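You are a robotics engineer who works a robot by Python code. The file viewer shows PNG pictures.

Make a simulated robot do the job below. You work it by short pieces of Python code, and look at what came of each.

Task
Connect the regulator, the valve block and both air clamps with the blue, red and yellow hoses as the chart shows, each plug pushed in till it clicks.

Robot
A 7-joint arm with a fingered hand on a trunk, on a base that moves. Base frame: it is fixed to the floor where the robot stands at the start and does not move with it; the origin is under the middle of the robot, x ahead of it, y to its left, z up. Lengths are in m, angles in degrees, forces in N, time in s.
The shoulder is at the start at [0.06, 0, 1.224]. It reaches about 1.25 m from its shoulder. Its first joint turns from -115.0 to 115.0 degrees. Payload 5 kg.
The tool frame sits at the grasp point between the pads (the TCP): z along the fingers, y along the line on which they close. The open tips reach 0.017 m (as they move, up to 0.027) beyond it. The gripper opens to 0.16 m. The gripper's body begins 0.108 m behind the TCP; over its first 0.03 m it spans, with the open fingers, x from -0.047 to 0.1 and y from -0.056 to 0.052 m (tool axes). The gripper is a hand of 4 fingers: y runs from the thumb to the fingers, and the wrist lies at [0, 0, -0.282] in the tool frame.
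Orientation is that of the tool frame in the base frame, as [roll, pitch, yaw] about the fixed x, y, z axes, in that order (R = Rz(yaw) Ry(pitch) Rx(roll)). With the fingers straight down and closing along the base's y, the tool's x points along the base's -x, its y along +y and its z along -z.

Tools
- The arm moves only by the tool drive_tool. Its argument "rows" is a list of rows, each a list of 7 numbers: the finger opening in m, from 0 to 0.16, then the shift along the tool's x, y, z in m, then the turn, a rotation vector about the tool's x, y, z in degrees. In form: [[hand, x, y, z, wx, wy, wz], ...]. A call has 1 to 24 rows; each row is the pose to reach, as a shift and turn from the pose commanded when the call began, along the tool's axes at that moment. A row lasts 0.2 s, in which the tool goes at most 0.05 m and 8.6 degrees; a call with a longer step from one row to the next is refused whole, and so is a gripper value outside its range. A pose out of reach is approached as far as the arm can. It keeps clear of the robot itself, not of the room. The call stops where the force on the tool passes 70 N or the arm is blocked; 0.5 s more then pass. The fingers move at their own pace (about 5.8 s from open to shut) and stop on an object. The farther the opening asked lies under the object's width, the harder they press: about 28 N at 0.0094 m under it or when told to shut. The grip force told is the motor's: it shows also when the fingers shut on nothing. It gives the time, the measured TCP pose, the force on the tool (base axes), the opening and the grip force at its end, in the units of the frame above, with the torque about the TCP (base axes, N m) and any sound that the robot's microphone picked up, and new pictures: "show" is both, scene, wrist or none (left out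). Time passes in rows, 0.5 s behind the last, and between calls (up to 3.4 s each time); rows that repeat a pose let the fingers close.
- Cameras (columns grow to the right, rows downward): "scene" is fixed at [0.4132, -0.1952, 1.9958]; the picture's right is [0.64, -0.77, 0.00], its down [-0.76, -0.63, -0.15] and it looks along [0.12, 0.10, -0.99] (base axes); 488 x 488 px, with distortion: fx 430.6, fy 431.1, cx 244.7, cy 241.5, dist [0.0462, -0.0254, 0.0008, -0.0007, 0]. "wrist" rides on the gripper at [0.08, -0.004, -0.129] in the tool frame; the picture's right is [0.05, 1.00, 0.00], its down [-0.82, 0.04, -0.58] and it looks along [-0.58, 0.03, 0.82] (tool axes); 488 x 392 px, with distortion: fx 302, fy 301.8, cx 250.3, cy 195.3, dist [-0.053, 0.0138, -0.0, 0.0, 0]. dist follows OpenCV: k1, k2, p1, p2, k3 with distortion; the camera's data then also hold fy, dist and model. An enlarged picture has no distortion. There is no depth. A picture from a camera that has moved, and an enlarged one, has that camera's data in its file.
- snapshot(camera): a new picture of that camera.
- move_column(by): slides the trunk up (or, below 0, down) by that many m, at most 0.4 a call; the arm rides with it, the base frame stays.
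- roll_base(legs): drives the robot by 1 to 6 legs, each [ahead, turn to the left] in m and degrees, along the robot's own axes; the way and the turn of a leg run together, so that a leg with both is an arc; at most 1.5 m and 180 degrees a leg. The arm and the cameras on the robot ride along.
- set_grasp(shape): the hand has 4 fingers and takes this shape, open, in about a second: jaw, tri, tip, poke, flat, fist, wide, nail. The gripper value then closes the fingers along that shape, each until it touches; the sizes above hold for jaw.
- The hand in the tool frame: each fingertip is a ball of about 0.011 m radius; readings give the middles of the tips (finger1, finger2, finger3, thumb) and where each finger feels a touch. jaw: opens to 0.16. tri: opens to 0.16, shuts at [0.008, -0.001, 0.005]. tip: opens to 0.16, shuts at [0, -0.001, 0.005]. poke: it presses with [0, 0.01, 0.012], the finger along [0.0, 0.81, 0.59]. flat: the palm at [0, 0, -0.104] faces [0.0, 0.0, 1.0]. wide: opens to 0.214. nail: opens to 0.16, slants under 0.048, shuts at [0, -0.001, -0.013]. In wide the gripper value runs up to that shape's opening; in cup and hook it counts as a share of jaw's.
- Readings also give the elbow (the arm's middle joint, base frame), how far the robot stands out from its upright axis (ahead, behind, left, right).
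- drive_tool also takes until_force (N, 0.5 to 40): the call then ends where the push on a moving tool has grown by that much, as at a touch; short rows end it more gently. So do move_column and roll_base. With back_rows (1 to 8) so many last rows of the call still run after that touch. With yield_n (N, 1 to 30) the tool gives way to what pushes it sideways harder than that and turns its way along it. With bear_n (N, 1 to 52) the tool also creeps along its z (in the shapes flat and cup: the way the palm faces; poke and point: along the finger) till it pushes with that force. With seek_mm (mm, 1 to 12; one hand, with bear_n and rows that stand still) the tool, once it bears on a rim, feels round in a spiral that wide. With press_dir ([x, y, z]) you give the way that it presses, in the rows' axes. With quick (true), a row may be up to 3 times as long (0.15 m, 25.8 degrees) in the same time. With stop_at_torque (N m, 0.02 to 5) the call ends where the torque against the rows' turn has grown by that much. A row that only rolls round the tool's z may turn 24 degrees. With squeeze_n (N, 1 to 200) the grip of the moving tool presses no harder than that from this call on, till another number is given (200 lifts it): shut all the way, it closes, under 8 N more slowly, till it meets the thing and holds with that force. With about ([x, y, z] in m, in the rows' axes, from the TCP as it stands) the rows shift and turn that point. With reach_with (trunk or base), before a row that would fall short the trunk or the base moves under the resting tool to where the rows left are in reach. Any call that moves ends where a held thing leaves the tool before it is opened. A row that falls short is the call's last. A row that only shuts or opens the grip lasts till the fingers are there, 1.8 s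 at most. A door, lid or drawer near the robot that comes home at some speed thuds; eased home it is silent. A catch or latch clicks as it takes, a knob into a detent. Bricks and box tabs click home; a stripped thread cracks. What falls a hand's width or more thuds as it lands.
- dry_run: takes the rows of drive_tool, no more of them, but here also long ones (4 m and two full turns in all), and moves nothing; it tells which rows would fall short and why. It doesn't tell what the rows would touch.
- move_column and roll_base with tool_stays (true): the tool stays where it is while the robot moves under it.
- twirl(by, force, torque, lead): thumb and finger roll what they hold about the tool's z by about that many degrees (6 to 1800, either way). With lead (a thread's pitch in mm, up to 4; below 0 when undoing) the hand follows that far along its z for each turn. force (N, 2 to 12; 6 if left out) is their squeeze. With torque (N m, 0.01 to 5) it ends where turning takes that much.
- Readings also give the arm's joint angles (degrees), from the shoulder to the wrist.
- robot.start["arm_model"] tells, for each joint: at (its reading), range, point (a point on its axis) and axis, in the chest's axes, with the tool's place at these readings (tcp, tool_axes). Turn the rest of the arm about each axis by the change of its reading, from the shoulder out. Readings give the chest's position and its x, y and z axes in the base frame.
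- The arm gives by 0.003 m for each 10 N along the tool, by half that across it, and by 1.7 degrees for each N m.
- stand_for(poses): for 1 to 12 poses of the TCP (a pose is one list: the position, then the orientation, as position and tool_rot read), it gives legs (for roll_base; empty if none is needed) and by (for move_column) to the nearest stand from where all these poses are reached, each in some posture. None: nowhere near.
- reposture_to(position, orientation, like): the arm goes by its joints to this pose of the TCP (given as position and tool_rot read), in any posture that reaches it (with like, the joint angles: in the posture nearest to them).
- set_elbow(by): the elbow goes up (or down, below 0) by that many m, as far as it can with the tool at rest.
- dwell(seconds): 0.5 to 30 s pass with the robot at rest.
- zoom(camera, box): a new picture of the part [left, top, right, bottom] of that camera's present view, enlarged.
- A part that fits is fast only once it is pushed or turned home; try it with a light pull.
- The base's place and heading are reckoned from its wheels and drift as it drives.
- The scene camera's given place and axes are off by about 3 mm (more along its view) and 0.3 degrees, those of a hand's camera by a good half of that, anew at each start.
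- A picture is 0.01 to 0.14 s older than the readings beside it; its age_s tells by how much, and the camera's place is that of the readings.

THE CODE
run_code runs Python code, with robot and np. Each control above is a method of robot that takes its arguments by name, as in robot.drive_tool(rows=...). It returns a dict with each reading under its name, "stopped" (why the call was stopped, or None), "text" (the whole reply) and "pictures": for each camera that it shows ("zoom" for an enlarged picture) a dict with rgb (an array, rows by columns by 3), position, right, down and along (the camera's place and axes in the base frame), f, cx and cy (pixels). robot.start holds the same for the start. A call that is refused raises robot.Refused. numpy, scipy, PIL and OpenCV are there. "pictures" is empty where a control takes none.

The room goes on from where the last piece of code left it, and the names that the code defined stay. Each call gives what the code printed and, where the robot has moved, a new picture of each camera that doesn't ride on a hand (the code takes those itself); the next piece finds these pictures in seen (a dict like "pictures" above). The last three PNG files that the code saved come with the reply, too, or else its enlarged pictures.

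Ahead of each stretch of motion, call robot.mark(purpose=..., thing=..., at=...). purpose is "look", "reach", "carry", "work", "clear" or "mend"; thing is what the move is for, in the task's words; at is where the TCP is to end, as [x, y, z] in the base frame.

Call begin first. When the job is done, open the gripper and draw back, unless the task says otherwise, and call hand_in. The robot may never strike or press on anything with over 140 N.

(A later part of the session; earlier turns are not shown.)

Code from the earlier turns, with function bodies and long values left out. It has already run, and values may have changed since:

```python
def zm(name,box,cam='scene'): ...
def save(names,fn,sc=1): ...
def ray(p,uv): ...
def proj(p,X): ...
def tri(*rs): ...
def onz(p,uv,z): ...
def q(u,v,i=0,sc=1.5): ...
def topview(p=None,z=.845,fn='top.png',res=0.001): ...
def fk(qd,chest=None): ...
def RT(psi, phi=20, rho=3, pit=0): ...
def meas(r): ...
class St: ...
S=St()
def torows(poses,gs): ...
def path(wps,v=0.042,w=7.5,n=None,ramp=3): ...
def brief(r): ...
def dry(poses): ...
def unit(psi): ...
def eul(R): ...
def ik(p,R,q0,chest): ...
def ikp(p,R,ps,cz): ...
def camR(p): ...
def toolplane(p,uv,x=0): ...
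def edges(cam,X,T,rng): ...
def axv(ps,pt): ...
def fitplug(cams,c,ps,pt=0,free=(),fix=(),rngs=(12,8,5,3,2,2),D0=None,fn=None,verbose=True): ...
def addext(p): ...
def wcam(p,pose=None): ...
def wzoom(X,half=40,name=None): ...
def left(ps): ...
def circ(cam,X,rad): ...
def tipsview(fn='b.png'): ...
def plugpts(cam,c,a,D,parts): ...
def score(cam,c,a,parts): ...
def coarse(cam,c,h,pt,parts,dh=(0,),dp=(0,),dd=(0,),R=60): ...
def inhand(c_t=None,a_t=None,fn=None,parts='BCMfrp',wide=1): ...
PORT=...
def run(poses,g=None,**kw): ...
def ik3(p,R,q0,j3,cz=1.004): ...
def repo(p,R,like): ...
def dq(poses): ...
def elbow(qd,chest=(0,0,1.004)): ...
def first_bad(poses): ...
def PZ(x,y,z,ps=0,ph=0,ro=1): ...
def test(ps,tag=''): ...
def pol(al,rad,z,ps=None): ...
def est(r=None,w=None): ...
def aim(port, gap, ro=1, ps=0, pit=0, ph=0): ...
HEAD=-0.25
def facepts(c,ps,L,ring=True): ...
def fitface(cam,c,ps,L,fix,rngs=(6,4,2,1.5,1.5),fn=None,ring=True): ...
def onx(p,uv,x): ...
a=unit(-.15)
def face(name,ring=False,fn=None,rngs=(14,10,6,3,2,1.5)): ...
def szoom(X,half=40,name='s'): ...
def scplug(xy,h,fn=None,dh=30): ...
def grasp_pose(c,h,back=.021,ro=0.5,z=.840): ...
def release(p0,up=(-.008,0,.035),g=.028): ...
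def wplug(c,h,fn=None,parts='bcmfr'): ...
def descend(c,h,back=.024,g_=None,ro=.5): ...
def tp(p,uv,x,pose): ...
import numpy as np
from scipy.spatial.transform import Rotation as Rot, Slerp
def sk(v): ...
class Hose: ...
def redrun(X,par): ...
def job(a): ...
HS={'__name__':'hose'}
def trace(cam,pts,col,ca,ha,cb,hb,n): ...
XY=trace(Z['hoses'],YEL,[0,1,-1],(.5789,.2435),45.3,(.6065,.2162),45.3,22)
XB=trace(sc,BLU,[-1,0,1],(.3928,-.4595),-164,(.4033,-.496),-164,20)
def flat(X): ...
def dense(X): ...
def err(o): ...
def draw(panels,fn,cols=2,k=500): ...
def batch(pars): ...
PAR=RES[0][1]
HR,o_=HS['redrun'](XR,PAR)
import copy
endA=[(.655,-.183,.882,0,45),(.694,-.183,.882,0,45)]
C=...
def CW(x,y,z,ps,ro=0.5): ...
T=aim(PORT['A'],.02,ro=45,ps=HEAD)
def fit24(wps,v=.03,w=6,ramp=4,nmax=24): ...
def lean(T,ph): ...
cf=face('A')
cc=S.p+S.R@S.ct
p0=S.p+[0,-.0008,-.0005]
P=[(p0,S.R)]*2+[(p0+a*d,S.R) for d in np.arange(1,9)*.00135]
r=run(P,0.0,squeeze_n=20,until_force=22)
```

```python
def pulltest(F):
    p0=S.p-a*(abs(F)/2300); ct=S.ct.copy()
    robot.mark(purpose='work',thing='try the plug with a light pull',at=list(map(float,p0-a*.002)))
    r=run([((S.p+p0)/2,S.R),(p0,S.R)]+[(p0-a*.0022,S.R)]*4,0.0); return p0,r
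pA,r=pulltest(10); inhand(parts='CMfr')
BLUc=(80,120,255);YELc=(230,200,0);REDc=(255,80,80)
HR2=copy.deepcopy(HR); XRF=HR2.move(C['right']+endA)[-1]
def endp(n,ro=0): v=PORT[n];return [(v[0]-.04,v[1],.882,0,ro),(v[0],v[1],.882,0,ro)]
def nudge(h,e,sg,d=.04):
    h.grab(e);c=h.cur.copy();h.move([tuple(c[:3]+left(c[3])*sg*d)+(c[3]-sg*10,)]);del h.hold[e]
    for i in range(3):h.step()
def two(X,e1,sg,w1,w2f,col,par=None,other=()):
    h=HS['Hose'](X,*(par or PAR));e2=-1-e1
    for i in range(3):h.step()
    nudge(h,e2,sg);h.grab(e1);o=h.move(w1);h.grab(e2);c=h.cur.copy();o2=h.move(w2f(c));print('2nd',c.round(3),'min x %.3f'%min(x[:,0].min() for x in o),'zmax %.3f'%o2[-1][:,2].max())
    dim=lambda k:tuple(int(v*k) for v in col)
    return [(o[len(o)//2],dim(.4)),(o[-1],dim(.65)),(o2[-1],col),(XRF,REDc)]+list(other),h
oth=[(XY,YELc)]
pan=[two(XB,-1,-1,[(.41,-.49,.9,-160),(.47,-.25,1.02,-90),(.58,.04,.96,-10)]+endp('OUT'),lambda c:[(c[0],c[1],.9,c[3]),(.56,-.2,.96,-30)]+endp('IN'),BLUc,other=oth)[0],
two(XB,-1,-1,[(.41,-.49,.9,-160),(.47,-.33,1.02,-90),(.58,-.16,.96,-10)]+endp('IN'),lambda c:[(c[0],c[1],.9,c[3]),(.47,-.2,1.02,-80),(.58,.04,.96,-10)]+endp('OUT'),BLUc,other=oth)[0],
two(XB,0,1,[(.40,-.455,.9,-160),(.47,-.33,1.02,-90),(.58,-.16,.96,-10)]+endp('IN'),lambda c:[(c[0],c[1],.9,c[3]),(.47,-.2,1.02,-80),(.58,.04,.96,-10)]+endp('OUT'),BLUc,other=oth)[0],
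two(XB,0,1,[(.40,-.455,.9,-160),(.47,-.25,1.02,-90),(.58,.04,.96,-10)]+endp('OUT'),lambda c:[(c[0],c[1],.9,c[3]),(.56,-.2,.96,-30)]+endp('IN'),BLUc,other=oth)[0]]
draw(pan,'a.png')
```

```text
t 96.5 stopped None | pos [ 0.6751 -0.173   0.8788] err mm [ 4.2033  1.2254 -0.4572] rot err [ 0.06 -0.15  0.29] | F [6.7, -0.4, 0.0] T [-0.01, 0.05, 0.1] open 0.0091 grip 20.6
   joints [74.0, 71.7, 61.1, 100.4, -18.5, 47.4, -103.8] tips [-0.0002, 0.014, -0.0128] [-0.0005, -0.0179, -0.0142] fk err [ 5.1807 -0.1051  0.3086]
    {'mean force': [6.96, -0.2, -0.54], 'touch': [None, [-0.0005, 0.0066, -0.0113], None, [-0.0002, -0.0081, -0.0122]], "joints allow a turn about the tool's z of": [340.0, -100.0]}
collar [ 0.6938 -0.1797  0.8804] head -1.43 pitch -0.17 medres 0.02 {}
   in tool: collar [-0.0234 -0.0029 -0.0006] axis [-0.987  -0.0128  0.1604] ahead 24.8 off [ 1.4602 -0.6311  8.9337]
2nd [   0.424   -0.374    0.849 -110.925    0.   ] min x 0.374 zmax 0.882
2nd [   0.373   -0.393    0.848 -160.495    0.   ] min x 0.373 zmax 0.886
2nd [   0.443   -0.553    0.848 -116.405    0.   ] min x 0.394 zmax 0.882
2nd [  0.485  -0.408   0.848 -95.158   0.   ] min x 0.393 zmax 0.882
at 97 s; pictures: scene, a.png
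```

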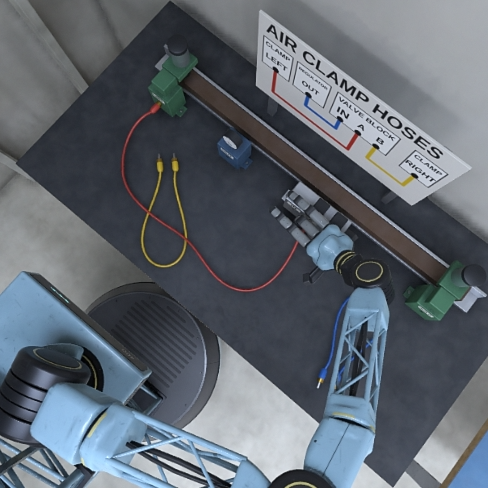

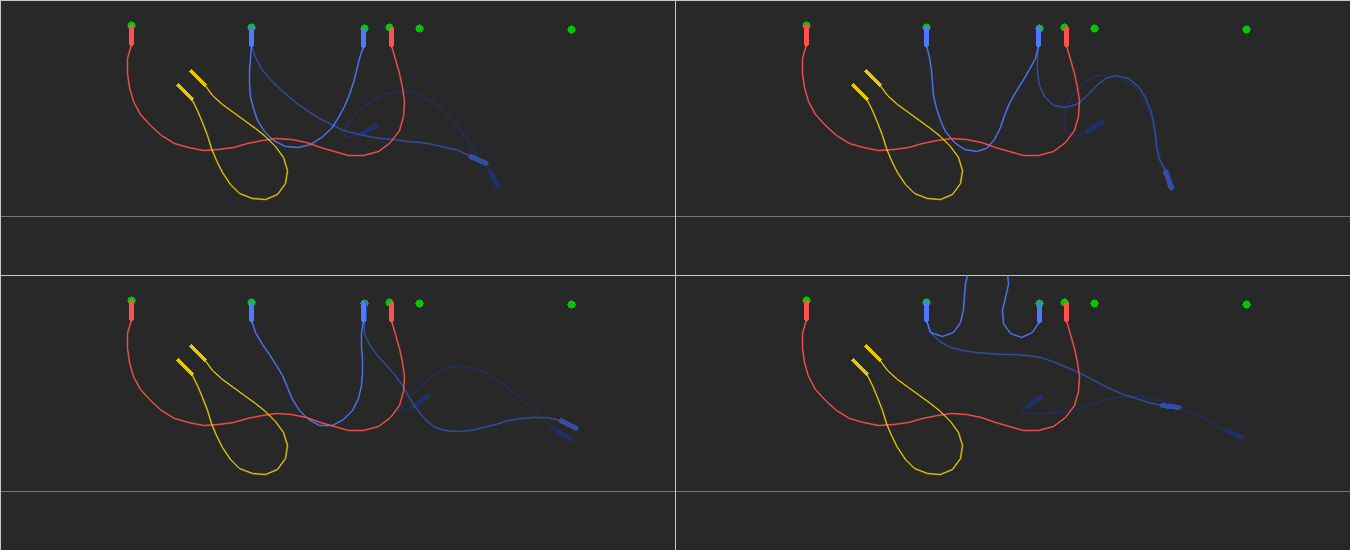

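```python
def selfd(os_):
    m=1
    for X in os_:
        D=dense(X)[::3];d=np.linalg.norm(D[:,None]-D[None],axis=2);m=min(m,d[np.triu_indices(len(D),20)].min())
    return m
def two(X,e1,sg,w1,w2f,col,par=None,other=()):
    h=HS['Hose'](X,*(par or PAR));e2=-1-e1
    for i in range(3):h.step()
    nudge(h,e2,sg);h.grab(e1);o=h.move(w1);h.grab(e2);c=h.cur.copy();o2=h.move(w2f(c));print('2nd',c.round(3),'min x %.3f'%min(x[:,0].min() for x in o),'zmax %.3f'%o2[-1][:,2].max(),'self %.3f %.3f'%(selfd(o),selfd(o2)))
    dim=lambda k:tuple(int(v*k) for v in col)
    return [(o[len(o)//2],dim(.4)),(o[-1],dim(.65)),(o2[-1],col),(XRF,REDc)]+list(other),h
pb,hb=two(XB,0,1,[(.40,-.455,.9,-160),(.47,-.33,1.02,-90),(.58,-.16,.96,-10)]+endp('IN',-8),lambda c:[(c[0],c[1],.9,c[3]),(.47,-.2,1.02,-80),(.58,.04,.96,-10)]+endp('OUT'),BLUc,other=oth)
pb1,_=two(XB,-1,-1,[(.41,-.49,.9,-160),(.47,-.25,1.02,-90),(.58,.04,.96,-10)]+endp('OUT'),lambda c:[(c[0],c[1],.9,c[3]),(.56,-.2,.96,-30)]+endp('IN',-8),BLUc,other=oth)
ob=[(hb.X(),BLUc)]
toR=lambda c:[(c[0],c[1],.9,c[3]),(.53,-.1,1.1,c[3]*.7),(.56,-.5,.98,10)]+endp('RIGHT')
toB=lambda c:[(c[0],c[1],.9,c[3]),(.53,-.18,.98,25,25)]+endp('B',45)
pan=[pb,pb1,
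two(XY,-1,1,[(.61,.21,.9,45),(.6,-.02,1.0,35,15),(.6,-.22,.95,5,40)]+endp('B',45),toR,YELc,other=ob)[0],
two(XY,0,-1,[(.585,.24,.9,45),(.6,-.02,1.0,35,15),(.6,-.22,.95,5,40)]+endp('B',45),toR,YELc,other=ob)[0],
two(XY,-1,1,[(.61,.21,.9,45),(.6,-.1,1.05,25),(.6,-.5,.98,0)]+endp('RIGHT'),toB,YELc,other=ob)[0],
two(XY,0,-1,[(.585,.24,.9,45),(.6,-.1,1.05,25),(.6,-.5,.98,0)]+endp('RIGHT'),toB,YELc,other=ob)[0]]
draw(pan,'a.png')
```

```text
2nd [   0.443   -0.553    0.848 -116.692    0.   ] min x 0.394 zmax 0.882 self 0.074 0.014
2nd [   0.424   -0.374    0.849 -110.925    0.   ] min x 0.374 zmax 0.882 self 0.069 0.080
2nd [ 0.538  0.276  0.848 76.042  0.   ] min x 0.344 zmax 0.891 self 0.082 0.085
2nd [ 0.656  0.166  0.848 45.184  0.   ] min x 0.355 zmax 0.882 self 0.073 0.009
2nd [  0.533   0.043   0.848 103.09    0.   ] min x 0.346 zmax 0.882 self 0.082 0.091
2nd [ 0.647  0.04   0.848 70.679  0.   ] min x 0.355 zmax 0.890 self 0.076 0.061
at 97 s; pictures: a.png
```

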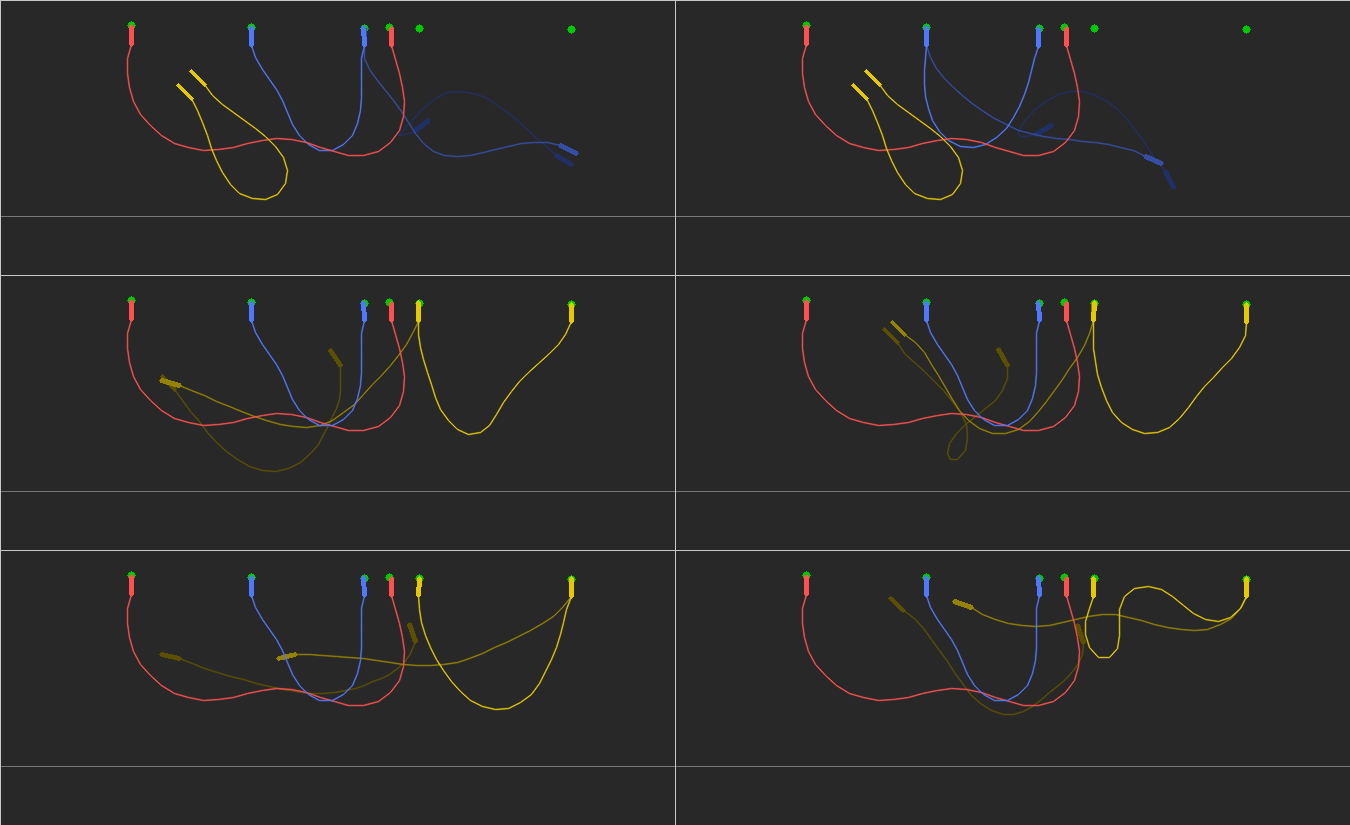

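```python
robot.mark(purpose='clear',thing='red plug in port A',at=list(map(float,pA+[-.02,-.022,.032])))
release(pA+a*.001,(-.02,-.022,.032),.026)
cBL,hBL=np.array([.3928,-.4595,.848]),-164.; cBR=np.array([.4033,-.496,.848])
g,R=grasp_pose(cBL,hBL,.022); sp=g-left(hBL)*.043+[0,0,.055]
robot.mark(purpose='reach',thing='first plug of the blue hose',at=list(map(float,g)))
P=fit24([PZ(.58,-.26,.985,-35,5,25),PZ(.46,-.38,.96,-115,0,6),(sp,R)],v=.04,w=7.5,ramp=3)
r=run(P,.10,show='wrist'); print(est(r,r['pictures']['wrist'])[0]-S.p,r['fingertips'])
save([r['pictures']['wrist']['rgb']],'a.png',2)
```

```text
t 98.0 stopped None | pos [ 0.6561 -0.1938  0.9111] err mm [ 2.0033  2.4337 -0.1572] rot err [ 0.06 -0.15  0.29] | F [0.2, 0.1, -0.3] T [0.01, 0.03, -0.01] open 0.0266 grip 0.0
   joints [77.4, 69.2, 62.9, 101.6, -17.4, 50.1, -104.3] tips [-0.0002, 0.0235, -0.0118] [0.0, -0.0265, -0.0138] fk err [3.4376 0.7319 0.6268]
    {"joints allow a turn about the tool's z of": [330.0, -100.0]}
t 103.2 stopped None | pos [ 0.4058 -0.4133  0.8963] err mm [3.1534 0.7242 1.3   ] rot err [-0.01 -0.32  0.1 ] | F [-0.1, 0.7, 0.7] T [0.05, -0.02, 0.0] open 0.0968 grip 0.1
   joints [49.8, 30.7, -0.3, 123.0, 0.2, 25.6, 23.7] tips [-0.0002, 0.0597, 0.0057] [-0.0007, -0.0617, 0.0048] fk err [2.4994 1.7745 0.4708]
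    {"joints allow a turn about the tool's z of": [210.0, -250.0]}
[0.0029 0.0011 0.0012] [[0.0295, 0.1223, -0.0126], [-0.0002, 0.0597, 0.0057], [-0.0306, 0.1247, -0.0149], [-0.0007, -0.0617, 0.0048]]
at 103 s; pictures: scene, a.png
```

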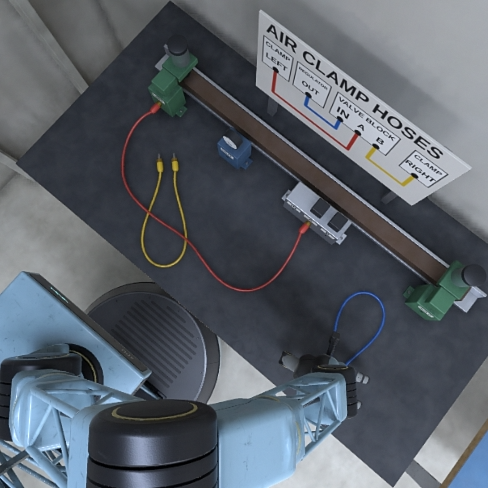

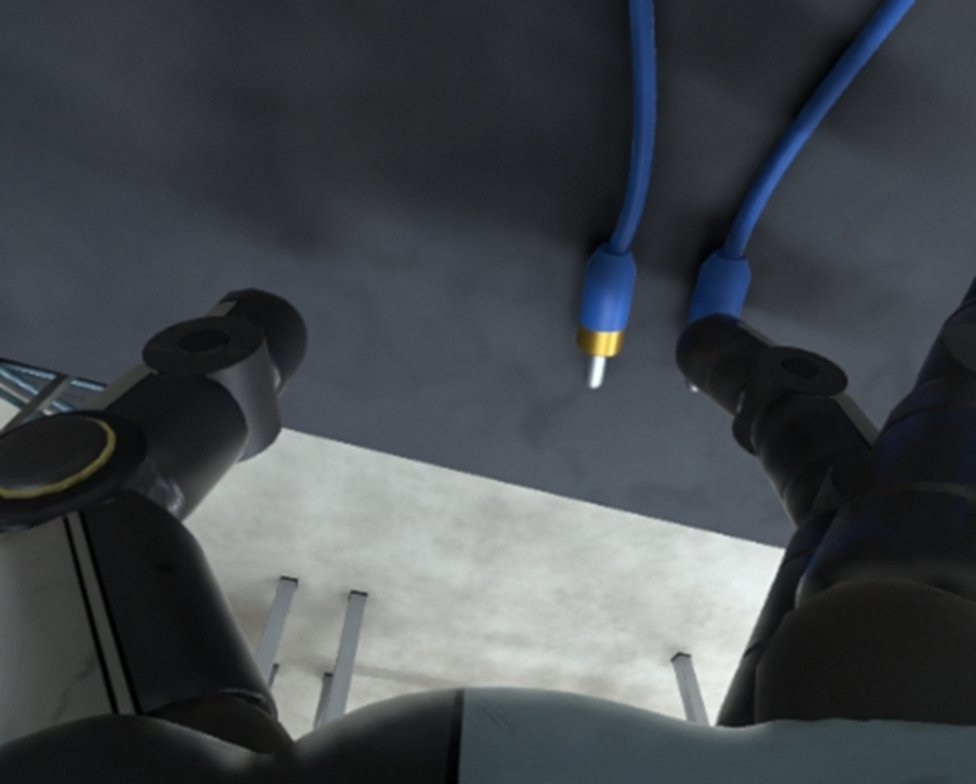

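```python
S.p=S.p+[.0026,.0011,.0008]; S.R=Rot.from_rotvec([0,-.2,.2],degrees=True).as_matrix()@S.R
c,h,pt=wplug(cBL,hBL)
def spread(c,h,gapmid=.019):
    g,R=grasp_pose(c,h,.025); yf=S.r['fingertips'][1][1]; d=yf+.002-gapmid+.001
    q0=g-left(h)*d; z0=S.p[2]-.863; off=S.p-q0; off[2]=0
    P=[(np.r_[q0[:2],.863+z0*t]+off*max(0,t*2-1.2),R) for t in(.85,.65,.45,.27,.12,.03)]
    P+=[(np.r_[(q0+left(h)*d*t)[:2],.863],R) for t in(.1,.35,.65,.9,1)]+[(np.r_[g[:2],.863],R)]*8
    return run(P,[.10]*8+[.028]*11)
r=spread(c,h)
c,h,pt=wplug(c,h); w=robot.snapshot(camera='wrist')['pictures']['wrist']; print(est(r,w)[0]-S.p); save([w['rgb']],'a.png',2)
```

```text
collar [ 0.3894 -0.4554  0.8434] head -163.56 pitch -0.20 medres 0.02 {}
t 107.1 stopped None | pos [ 0.4138 -0.4504  0.8624] err mm [-0.1626 -0.1928 -0.6   ] rot err [-0.22  0.04 -0.04] | F [0.1, -0.1, 0.1] T [0.03, 0.02, -0.02] open 0.029 grip 0.1
   joints [51.3, 36.4, -0.6, 117.8, 0.2, 25.3, 21.8] tips [0.0, 0.0255, -0.012] [-0.0007, -0.0271, -0.0148] fk err [-0.8252 -0.4431 -0.6421]
    {'mean force': [-0.02, -0.17, -0.11], "joints allow a turn about the tool's z of": [210.0, -250.0]}
collar [ 0.39   -0.4548  0.8436] head -163.68 pitch -0.55 medres 0.01 {}
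[-0.0004 -0.0003 -0.0005]
at 107 s; pictures: scene, a.png
```

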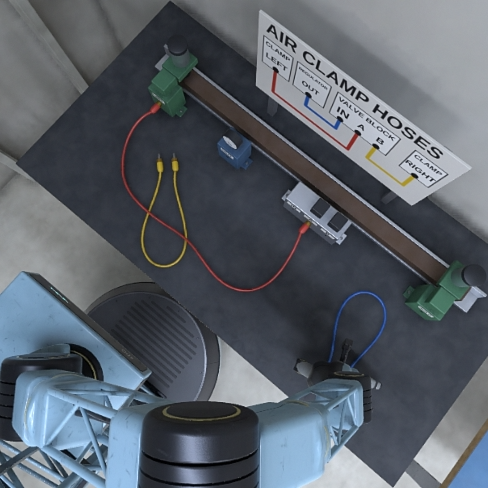

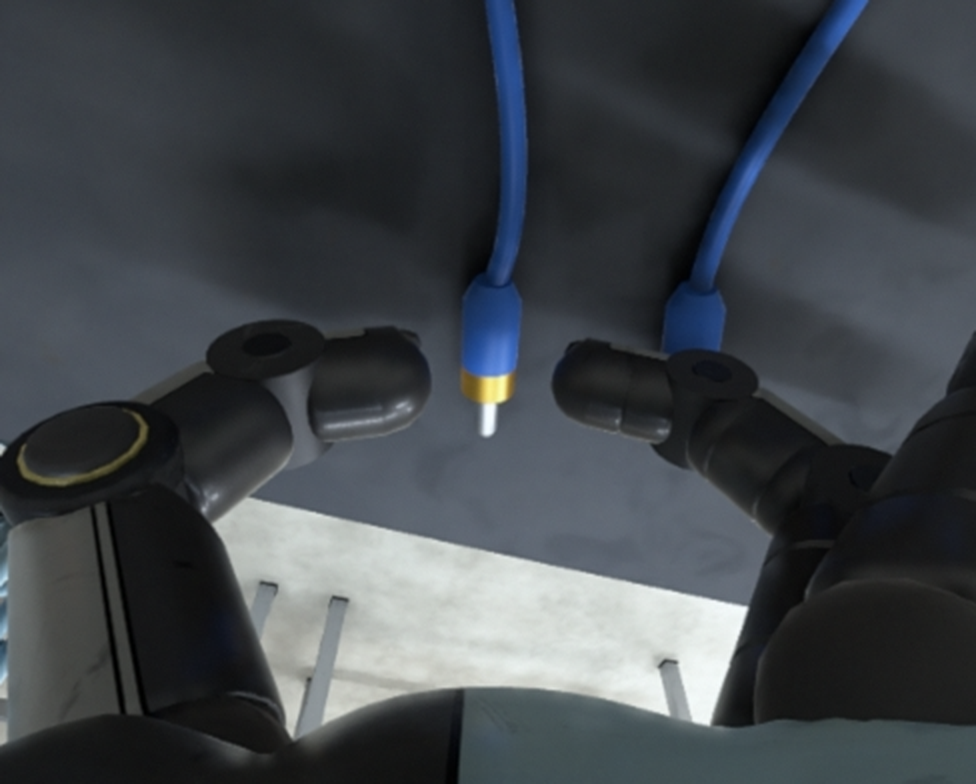

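```python
print(onz(wcam(w),q(694,320,0,2),c[2])-c)
r=descend(c-left(h)*.002,h,back=.025,g_=.021)
assert S.p[2]<.8425 and not r['touch'][1] or r['touch'][1][1]<.03
def grip_lift(shift=np.zeros(3)):
    p0=S.p+shift;R0=S.R.copy()
    r=run([(p0-[0,0,d],R0) for d in(.001,.002,.0025,.0025,.0025)],0.0,squeeze_n=6)
    inhand(np.array([-.025,-.003,-.005]),np.array([-1.,0,0]),parts='CMfrp',fn='a.png')
    return r
r=grip_lift(left(h)*.002)
```

```text
[ 0.0415 -0.0468  0.    ]
t 110.1 stopped stopped in row 12: the force on the tool changed by as much as was asked; the commanded pose now lies on the row's line, as far along as the tool got | pos [ 0.4138 -0.4484  0.84  ] err mm [0.5104 0.0237 0.7551] rot err [-0.1  -0.03  0.06] | F [-0.9, 0.8, 1.6] T [0.03, 0.0, -0.02] open 0.0211 grip 0.2
   joints [51.1, 38.8, -0.7, 117.8, 0.4, 23.0, 21.7] tips [0.0002, 0.0213, -0.0123] [0.0004, -0.0234, -0.0142] fk err [-0.5104 -0.0237 -0.7551]
    {'touch': [None, None, None, [0.0009, -0.0224, -0.0024]], "joints allow a turn about the tool's z of": [210.0, -250.0], 'stopped in row 12': "the force on the tool changed by as much as was asked; the commanded pose now lies on the row's line, as far along as the tool got"}
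t 111.5 stopped None | pos [ 0.4135 -0.453   0.8387] err mm [-1.0253 -3.301   2.157 ] rot err [-0.93 -0.38 -0.02] | F [1.2, -2.5, 5.0] T [-0.57, -0.23, 0.0] open 0.0123 grip 6.1
   joints [50.9, 38.7, -1.0, 117.9, 0.2, 21.9, 21.9] tips [-0.0002, 0.0147, -0.0117] [-0.001, -0.0194, -0.015] fk err [-0.1923 -3.6208  2.6731]
    {'mean force': [0.3, -1.31, 5.21], 'touch': [[0.0302, 0.1154, 0.0021], [0.0004, 0.0068, -0.0125], [-0.0295, 0.1154, 0.0025], [-0.0004, -0.011, -0.0101]], "joints allow a turn about the tool's z of": [210.0, -250.0]}
collar [ 0.3894 -0.4545  0.8409] head -163.49 pitch -0.58 medres 0.17 {}
   in tool: collar [-0.0254 -0.0024 -0.0043] axis [-0.9999  0.0032  0.0102] ahead 24.9 off [ 0.0892 -0.1038  8.753 ]
at 112 s; pictures: scene, a.png
```

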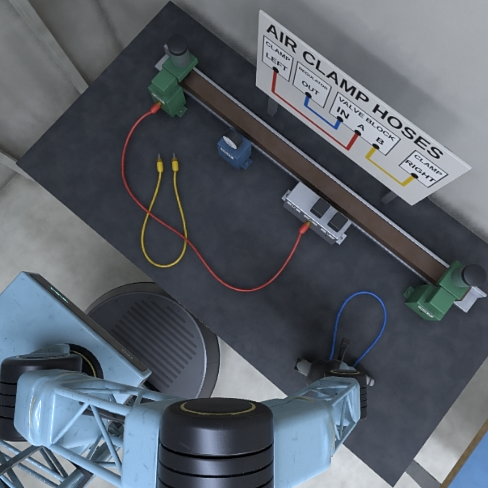

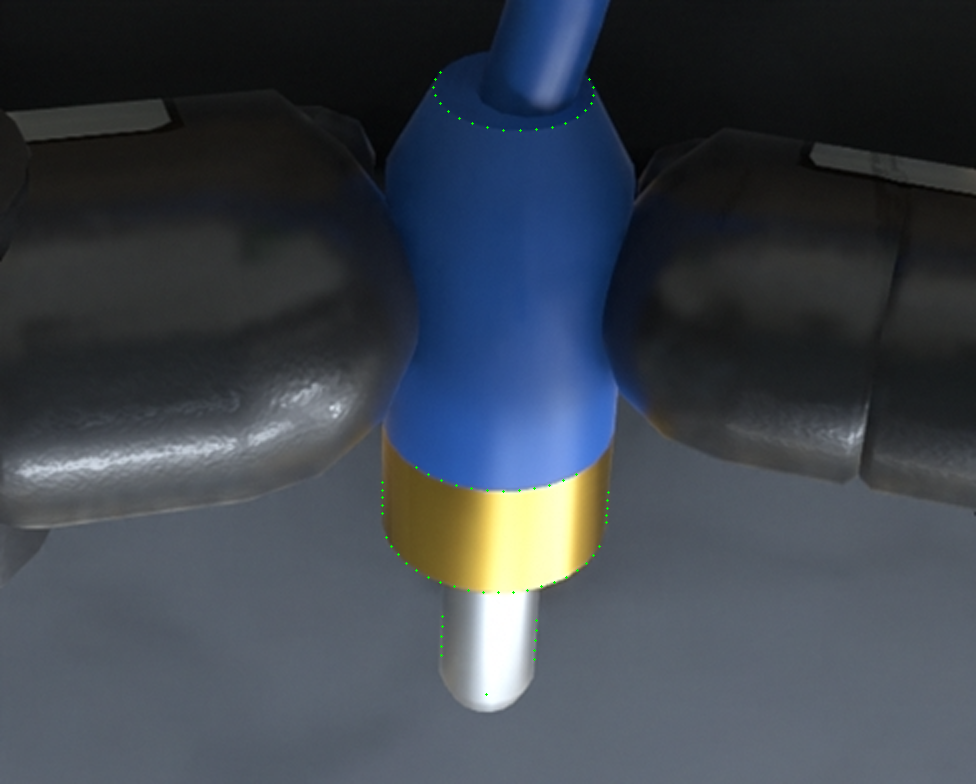

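```python
PORT['IN']=np.array([.6985,-.1265,.8795])
T=aim(PORT['IN'],.02,ro=-8,ps=HEAD)
robot.mark(purpose='carry',thing='blue hose plug to port IN',at=list(map(float,T[0])))
P=fit24([CW(.392,-.452,.875,-158),CW(.47,-.33,1.02,-90),CW(.585,-.145,.955,-16,-5),CW(.63,-.127,.905,-6,-7),T],v=.04,w=8,ramp=3,nmax=26)
print(len(P))
if len(P)>24: P=path([CW(.392,-.452,.875,-158),CW(.47,-.33,1.02,-90),CW(.585,-.145,.955,-19,-5),CW(.63,-.127,.905,-6.5,-7),T],v=.048,w=8.1,ramp=3)
r=run(P,0.0,show='wrist'); print(est(r,r['pictures']['wrist'])[0]-S.p,r['fingertips'])
inhand(parts='CMfrp',fn='b.png'); cf=face('IN',ring=True); save([r['pictures']['wrist']['rgb'],'f'],'a.png',1.5); topview()
```

```text
25
t 116.8 stopped None | pos [ 0.6362 -0.1249  0.8714] err mm [ 0.0856 -0.4633 -3.2011] rot err [ 0.    0.21 -0.15] | F [-0.5, -0.2, 0.2] T [0.01, -0.01, 0.02] open 0.0104 grip 6.1
   joints [31.3, 40.0, 28.1, 116.3, -48.0, 35.2, -56.9] tips [-0.0002, 0.0152, -0.0107] [0.0005, -0.0187, -0.0152] fk err [ 0.1488 -1.1147 -3.1283]
    {'touch': [None, [-0.0004, 0.0066, -0.0102], None, [-0.0011, -0.0082, -0.0101]], "joints allow a turn about the tool's z of": [330.0, -130.0]}
[-0.0002 -0.001  -0.0034] [[0.0304, 0.0957, 0.0052], [-0.0002, 0.0152, -0.0107], [-0.0291, 0.0939, 0.0048], [0.0005, -0.0187, -0.0152]]
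collar [ 0.6608 -0.126   0.8793] head -0.34 pitch -1.22 medres 0.03 {}
   in tool: collar [-0.0247 -0.002  -0.0042] axis [-0.9995  0.0046  0.0316] ahead 25.2 off [ 0.2504 -0.3632  7.9764]
face [ 697.24 -127.47  883.69] head 0.36 [42.   17.04 26.09  4.07] res 0.01
at 117 s; pictures: scene, b.png, a.png, top.png
```

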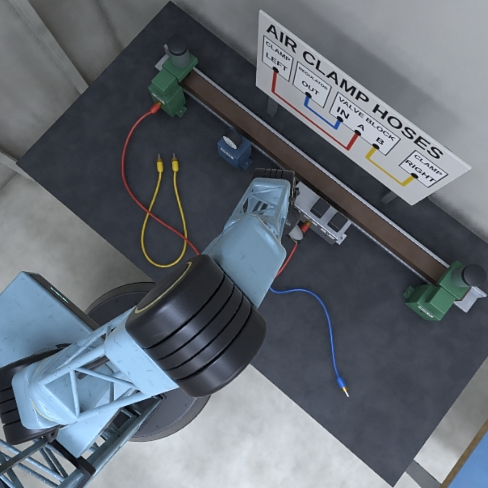

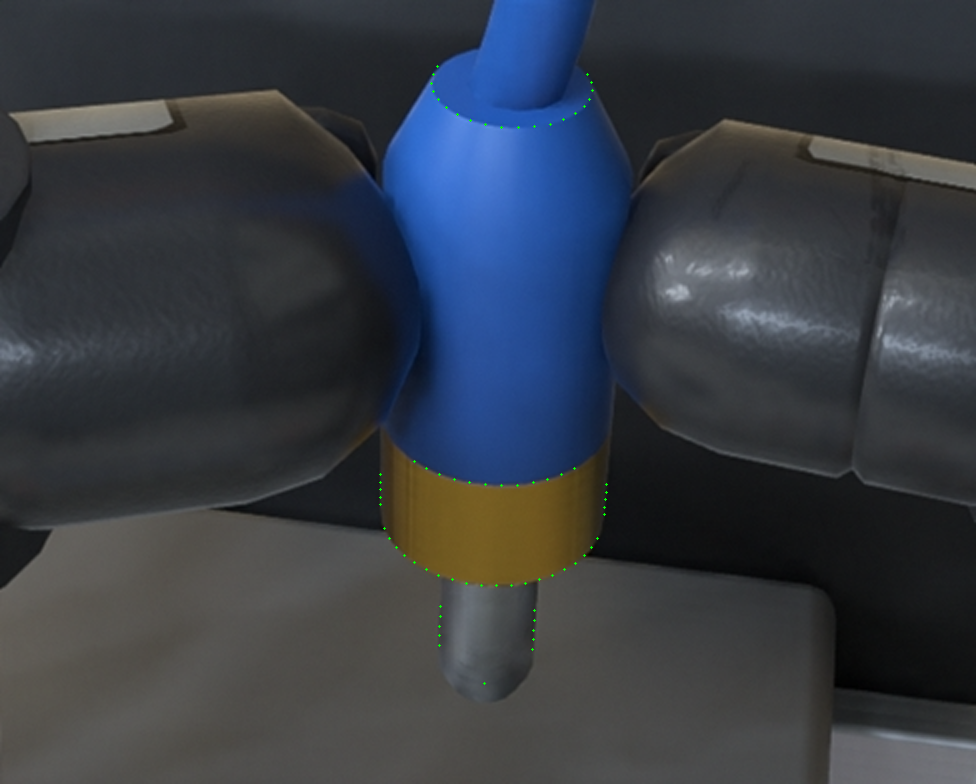

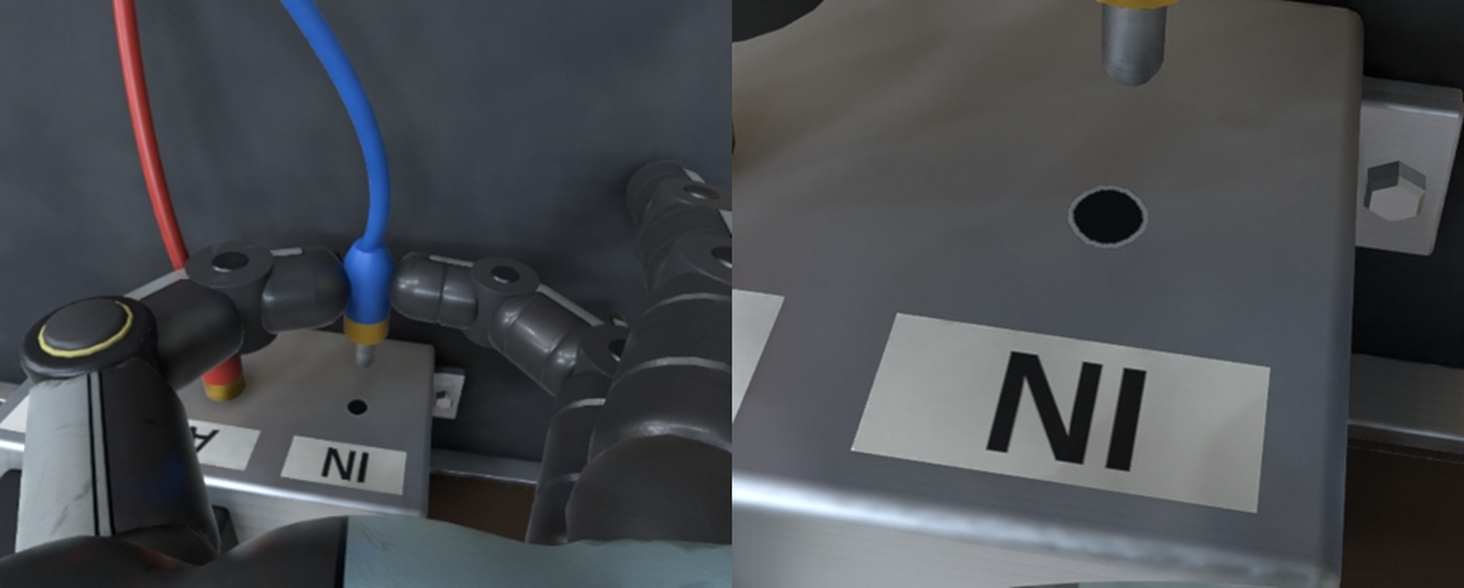

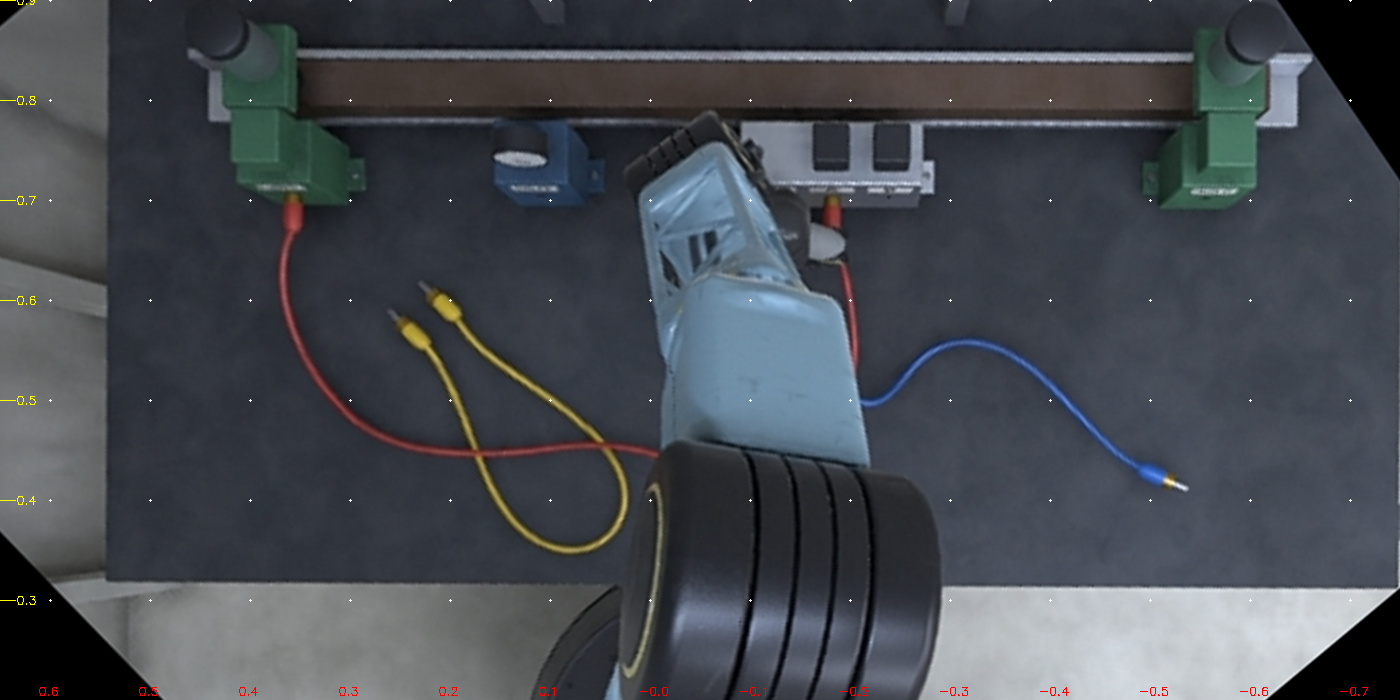

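```python
cf0=cf.copy(); inhand(parts='CMfrp'); PORT['IN']=cf; cf=face('IN',ring=True); print((cf-cf0)*1e3)
assert np.linalg.norm(cf-cf0)<.0006
def enter(cf,ro,name):
    robot.mark(purpose='work',thing='push the '+name,at=list(map(float,aim(cf,-.017,ro=ro,ps=-.1)[0])))
    P=[aim(cf,g_,ro=ro,ps=0) for g_ in(.017,.013,.009,.005,.002,-.0005,-.0025,-.0045,-.0065,-.0085)]
    r=run(P,0.0,until_force=5)
    inhand(parts='CMfr',fn='a.png'); return r
r=enter(cf,-8,'blue plug into port IN')
```

```text
collar [ 0.6608 -0.126   0.8793] head -0.34 pitch -1.22 medres 0.01 {}
   in tool: collar [-0.0248 -0.002  -0.0042] axis [-0.9995  0.0046  0.0316] ahead 25.2 off [ 0.2511 -0.3543  8.0037]
face [ 697.23 -127.47  883.67] head 0.41 [42.   17.04 26.09  4.07] res 0.01
[-0.0103 -0.0013 -0.0164]
t 119.2 stopped None | pos [ 0.6623 -0.127   0.8758] err mm [-1.8129 -0.9238 -2.698 ] rot err [-0.1   0.33 -0.29] | F [-4.1, -0.2, 0.4] T [0.0, -0.04, 0.01] open 0.0112 grip 5.9
   joints [30.9, 41.1, 28.4, 113.1, -47.5, 36.4, -58.2] tips [-0.0002, 0.0145, -0.0121] [-0.0006, -0.0186, -0.0141] fk err [-2.2509 -1.0237 -2.9444]
    {'touch': [None, [-0.0001, 0.0068, -0.0118], None, [-0.0001, -0.0088, -0.0109]], "joints allow a turn about the tool's z of": [320.0, -130.0]}
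collar [ 0.6888 -0.1273  0.8831] head 1.39 pitch 0.13 medres 0.20 {}
   in tool: collar [-0.0248 -0.0018 -0.0036] axis [-0.9993  0.0283  0.026 ] ahead 24.7 off [ 0.2178 -0.4361  8.8567]
at 119 s; pictures: scene, a.png
```

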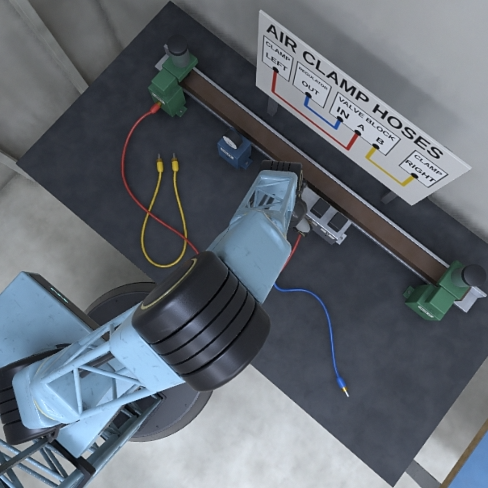

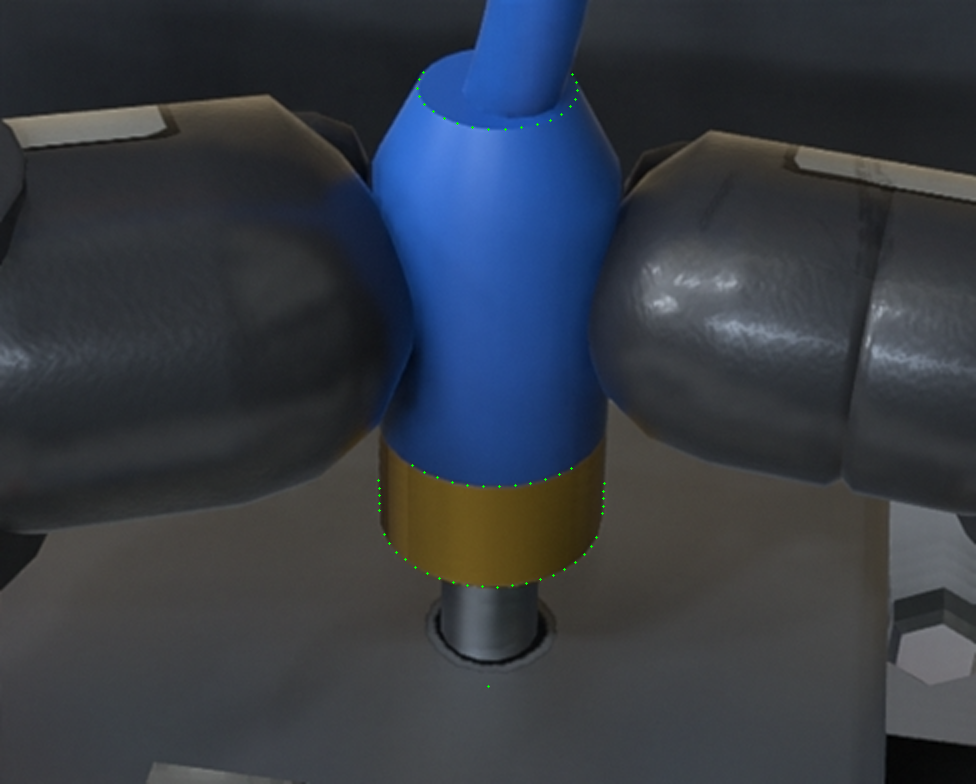

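```python
def home(dist,corr=(0,0,0)):
    p0=S.p+np.array(corr); n=9
    P=[(p0,S.R)]+[(p0+a*dist*k/n,S.R) for k in range(1,n+1)]
    r=run(P,0.0,squeeze_n=20,until_force=22)
    assert r.get('heard'),'no click'
    p1=S.p-a*(abs(r['wrist_force'][0])/2600)
    robot.mark(purpose='work',thing='try the plug with a light pull',at=list(map(float,p1-a*.002)))
    r=run([((S.p+p1)/2,S.R),(p1,S.R)]+[(p1-a*.002,S.R)]*3,0.0)
    inhand(parts='CMfr',fn='a.png'); return p1
p1=home(.0135,(0,.0005,0)); PORT['IN']=S.p+S.R@S.ct; cf=face('IN'); print('gap',(cf-PORT['IN'])*1e3)
c2,h2=scplug((.418,-.521),-115,fn='b.png')
```

```text
t 121.6 stopped None | pos [ 0.674  -0.1261  0.8757] err mm [-3.6128 -0.4885 -2.798 ] rot err [ 0.    0.23 -0.29] | F [-12.8, 0.9, -0.4] T [0.01, -0.14, -0.03] open 0.0094 grip 19.8
   joints [30.5, 41.9, 28.5, 111.4, -47.1, 37.3, -58.7] tips [-0.0003, 0.014, -0.012] [-0.0003, -0.0183, -0.0147] fk err [-4.583  -0.8718 -3.073 ]
    {'touch': [None, [0.0004, 0.0064, -0.0107], None, [0.0005, -0.0086, -0.0112]], "joints allow a turn about the tool's z of": [320.0, -130.0], 'heard': 'snap'}
t 122.7 stopped None | pos [ 0.673  -0.1265  0.8762] err mm [ 2.3102 -0.9066 -2.298 ] rot err [ 0.    0.23 -0.29] | F [3.9, -0.2, -0.4] T [0.02, 0.06, -0.02] open 0.009 grip 20.4
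   joints [30.5, 41.7, 28.4, 111.7, -47.1, 37.0, -58.6] tips [-0.0003, 0.014, -0.012] [0.0004, -0.0183, -0.014] fk err [ 1.9538 -0.783  -2.6163]
    {'mean force': [3.08, -0.38, -0.4], 'touch': [None, [-0.0002, 0.0065, -0.0115], None, [0.0004, -0.0093, -0.0109]], "joints allow a turn about the tool's z of": [320.0, -130.0]}
collar [ 0.6958 -0.1273  0.8829] head 0.26 pitch -0.26 medres 0.16 {}
   in tool: collar [-0.0252 -0.0022 -0.0033] axis [-0.9993  0.0097  0.0354] ahead 25.6 off [ 0.308  -0.31    8.7904]
face [ 695.53 -127.25  882.7 ] head 0.20 [42.   17.04 26.09  4.07] res 0.01
gap [-0.2752  0.0799 -0.183 ]
collar [ 0.4181 -0.5219  0.848 ] head -113.86 pitch 0.00 medres 0.01 {}
at 123 s; pictures: scene, a.png, b.png
```

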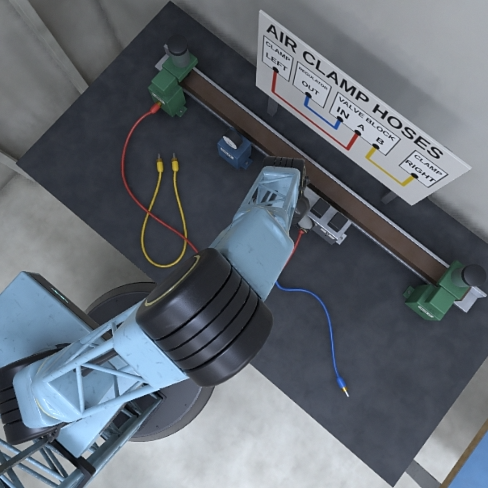

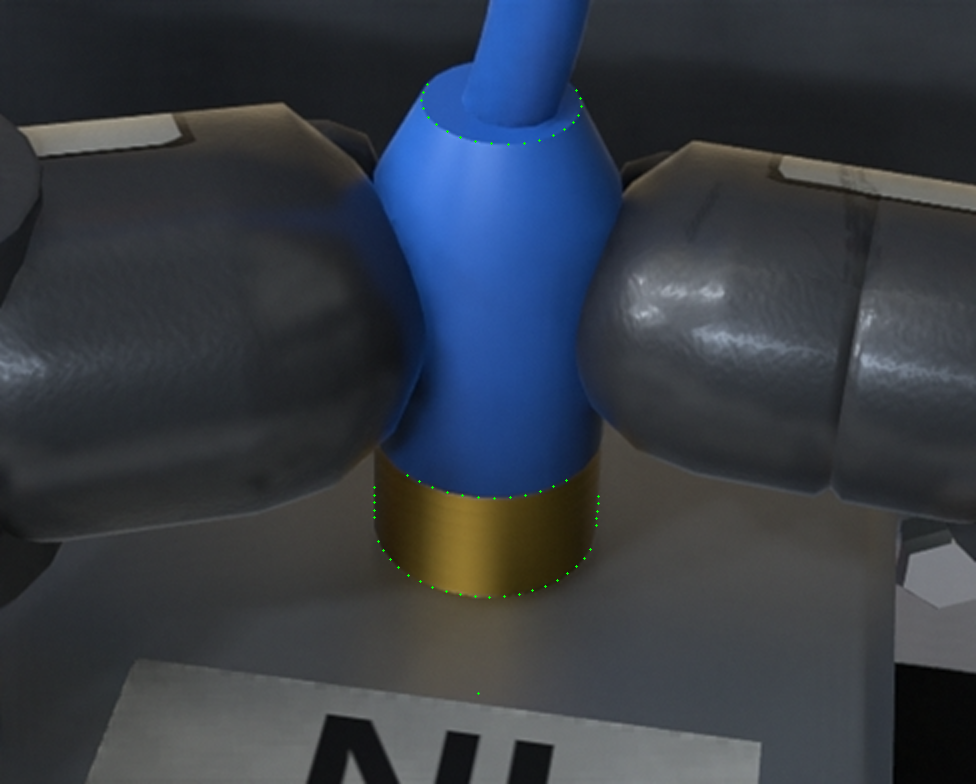

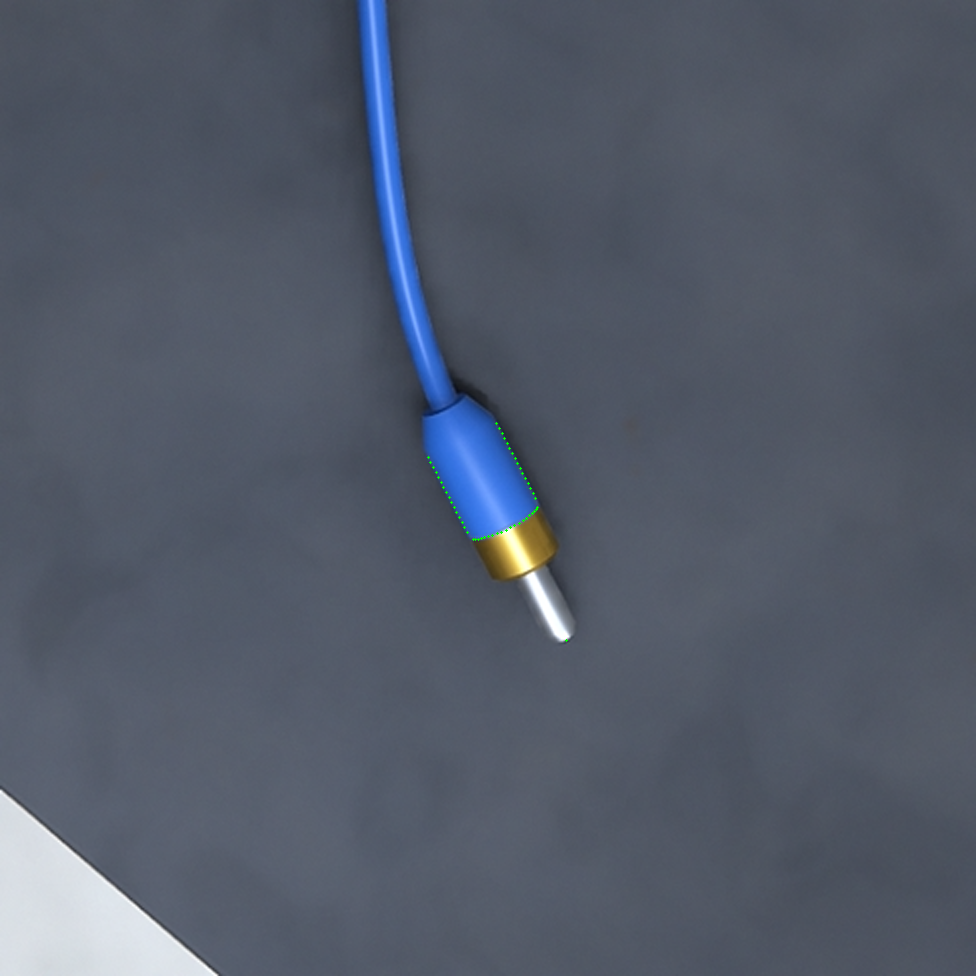

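```python
robot.mark(purpose='clear',thing='blue plug in port IN',at=list(map(float,p1+[-.008,.004,.035])))
release(p1,(-.008,.004,.035),.023)
S.p=S.p+[0,-.0009,-.0028]; S.R=Rot.from_rotvec([0,.2,-.2],degrees=True).as_matrix()@S.R
g,R=grasp_pose(c2+[0,.003,0],h2,.023)
robot.mark(purpose='reach',thing='second plug of the blue hose',at=list(map(float,g)))
P=fit24([PZ(.62,-.15,.975,-12,0,-6),PZ(.48,-.42,.95,-85,0,0),(g+[0,0,.035],R)],v=.04,w=7.5,ramp=3)
r=run(P,.027,show='wrist'); print(est(r,r['pictures']['wrist'])[0]-S.p)
c,h,pt=wplug(c2+[0,.003,0],h2); topview()
```

```text
t 124.2 stopped None | pos [ 0.6653 -0.1226  0.9116] err mm [ 0.6102 -1.0013 -1.898 ] rot err [ 0.1   0.13 -0.29] | F [0.1, -0.2, -1.1] T [-0.01, -0.01, 0.0] open 0.0231 grip 0.1
   joints [32.1, 38.0, 30.7, 112.9, -44.2, 39.1, -60.8] tips [-0.0007, 0.0224, -0.0119] [0.0003, -0.0239, -0.014] fk err [ 0.7621 -0.1353 -1.0582]
    {"joints allow a turn about the tool's z of": [320.0, -130.0]}
t 128.6 stopped None | pos [ 0.4295 -0.5007  0.876 ] err mm [ 0.2926 -1.9863  1.    ] rot err [-0.14  0.17 -0.04] | F [0.1, -0.6, -0.3] T [-0.01, -0.02, -0.01] open 0.026 grip 0.1
   joints [60.3, 38.6, 8.6, 110.3, -10.2, 31.4, -21.0] tips [0.0002, 0.0241, -0.0123] [0.0007, -0.026, -0.0143] fk err [ 0.7482 -1.0387  1.505 ]
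    {"joints allow a turn about the tool's z of": [250.0, -190.0]}
[ 0.0007 -0.0014  0.0013]
collar [ 0.4142 -0.5197  0.8413] head -113.73 pitch -0.40 medres 0.01 {}
at 129 s; pictures: scene, top.png
```

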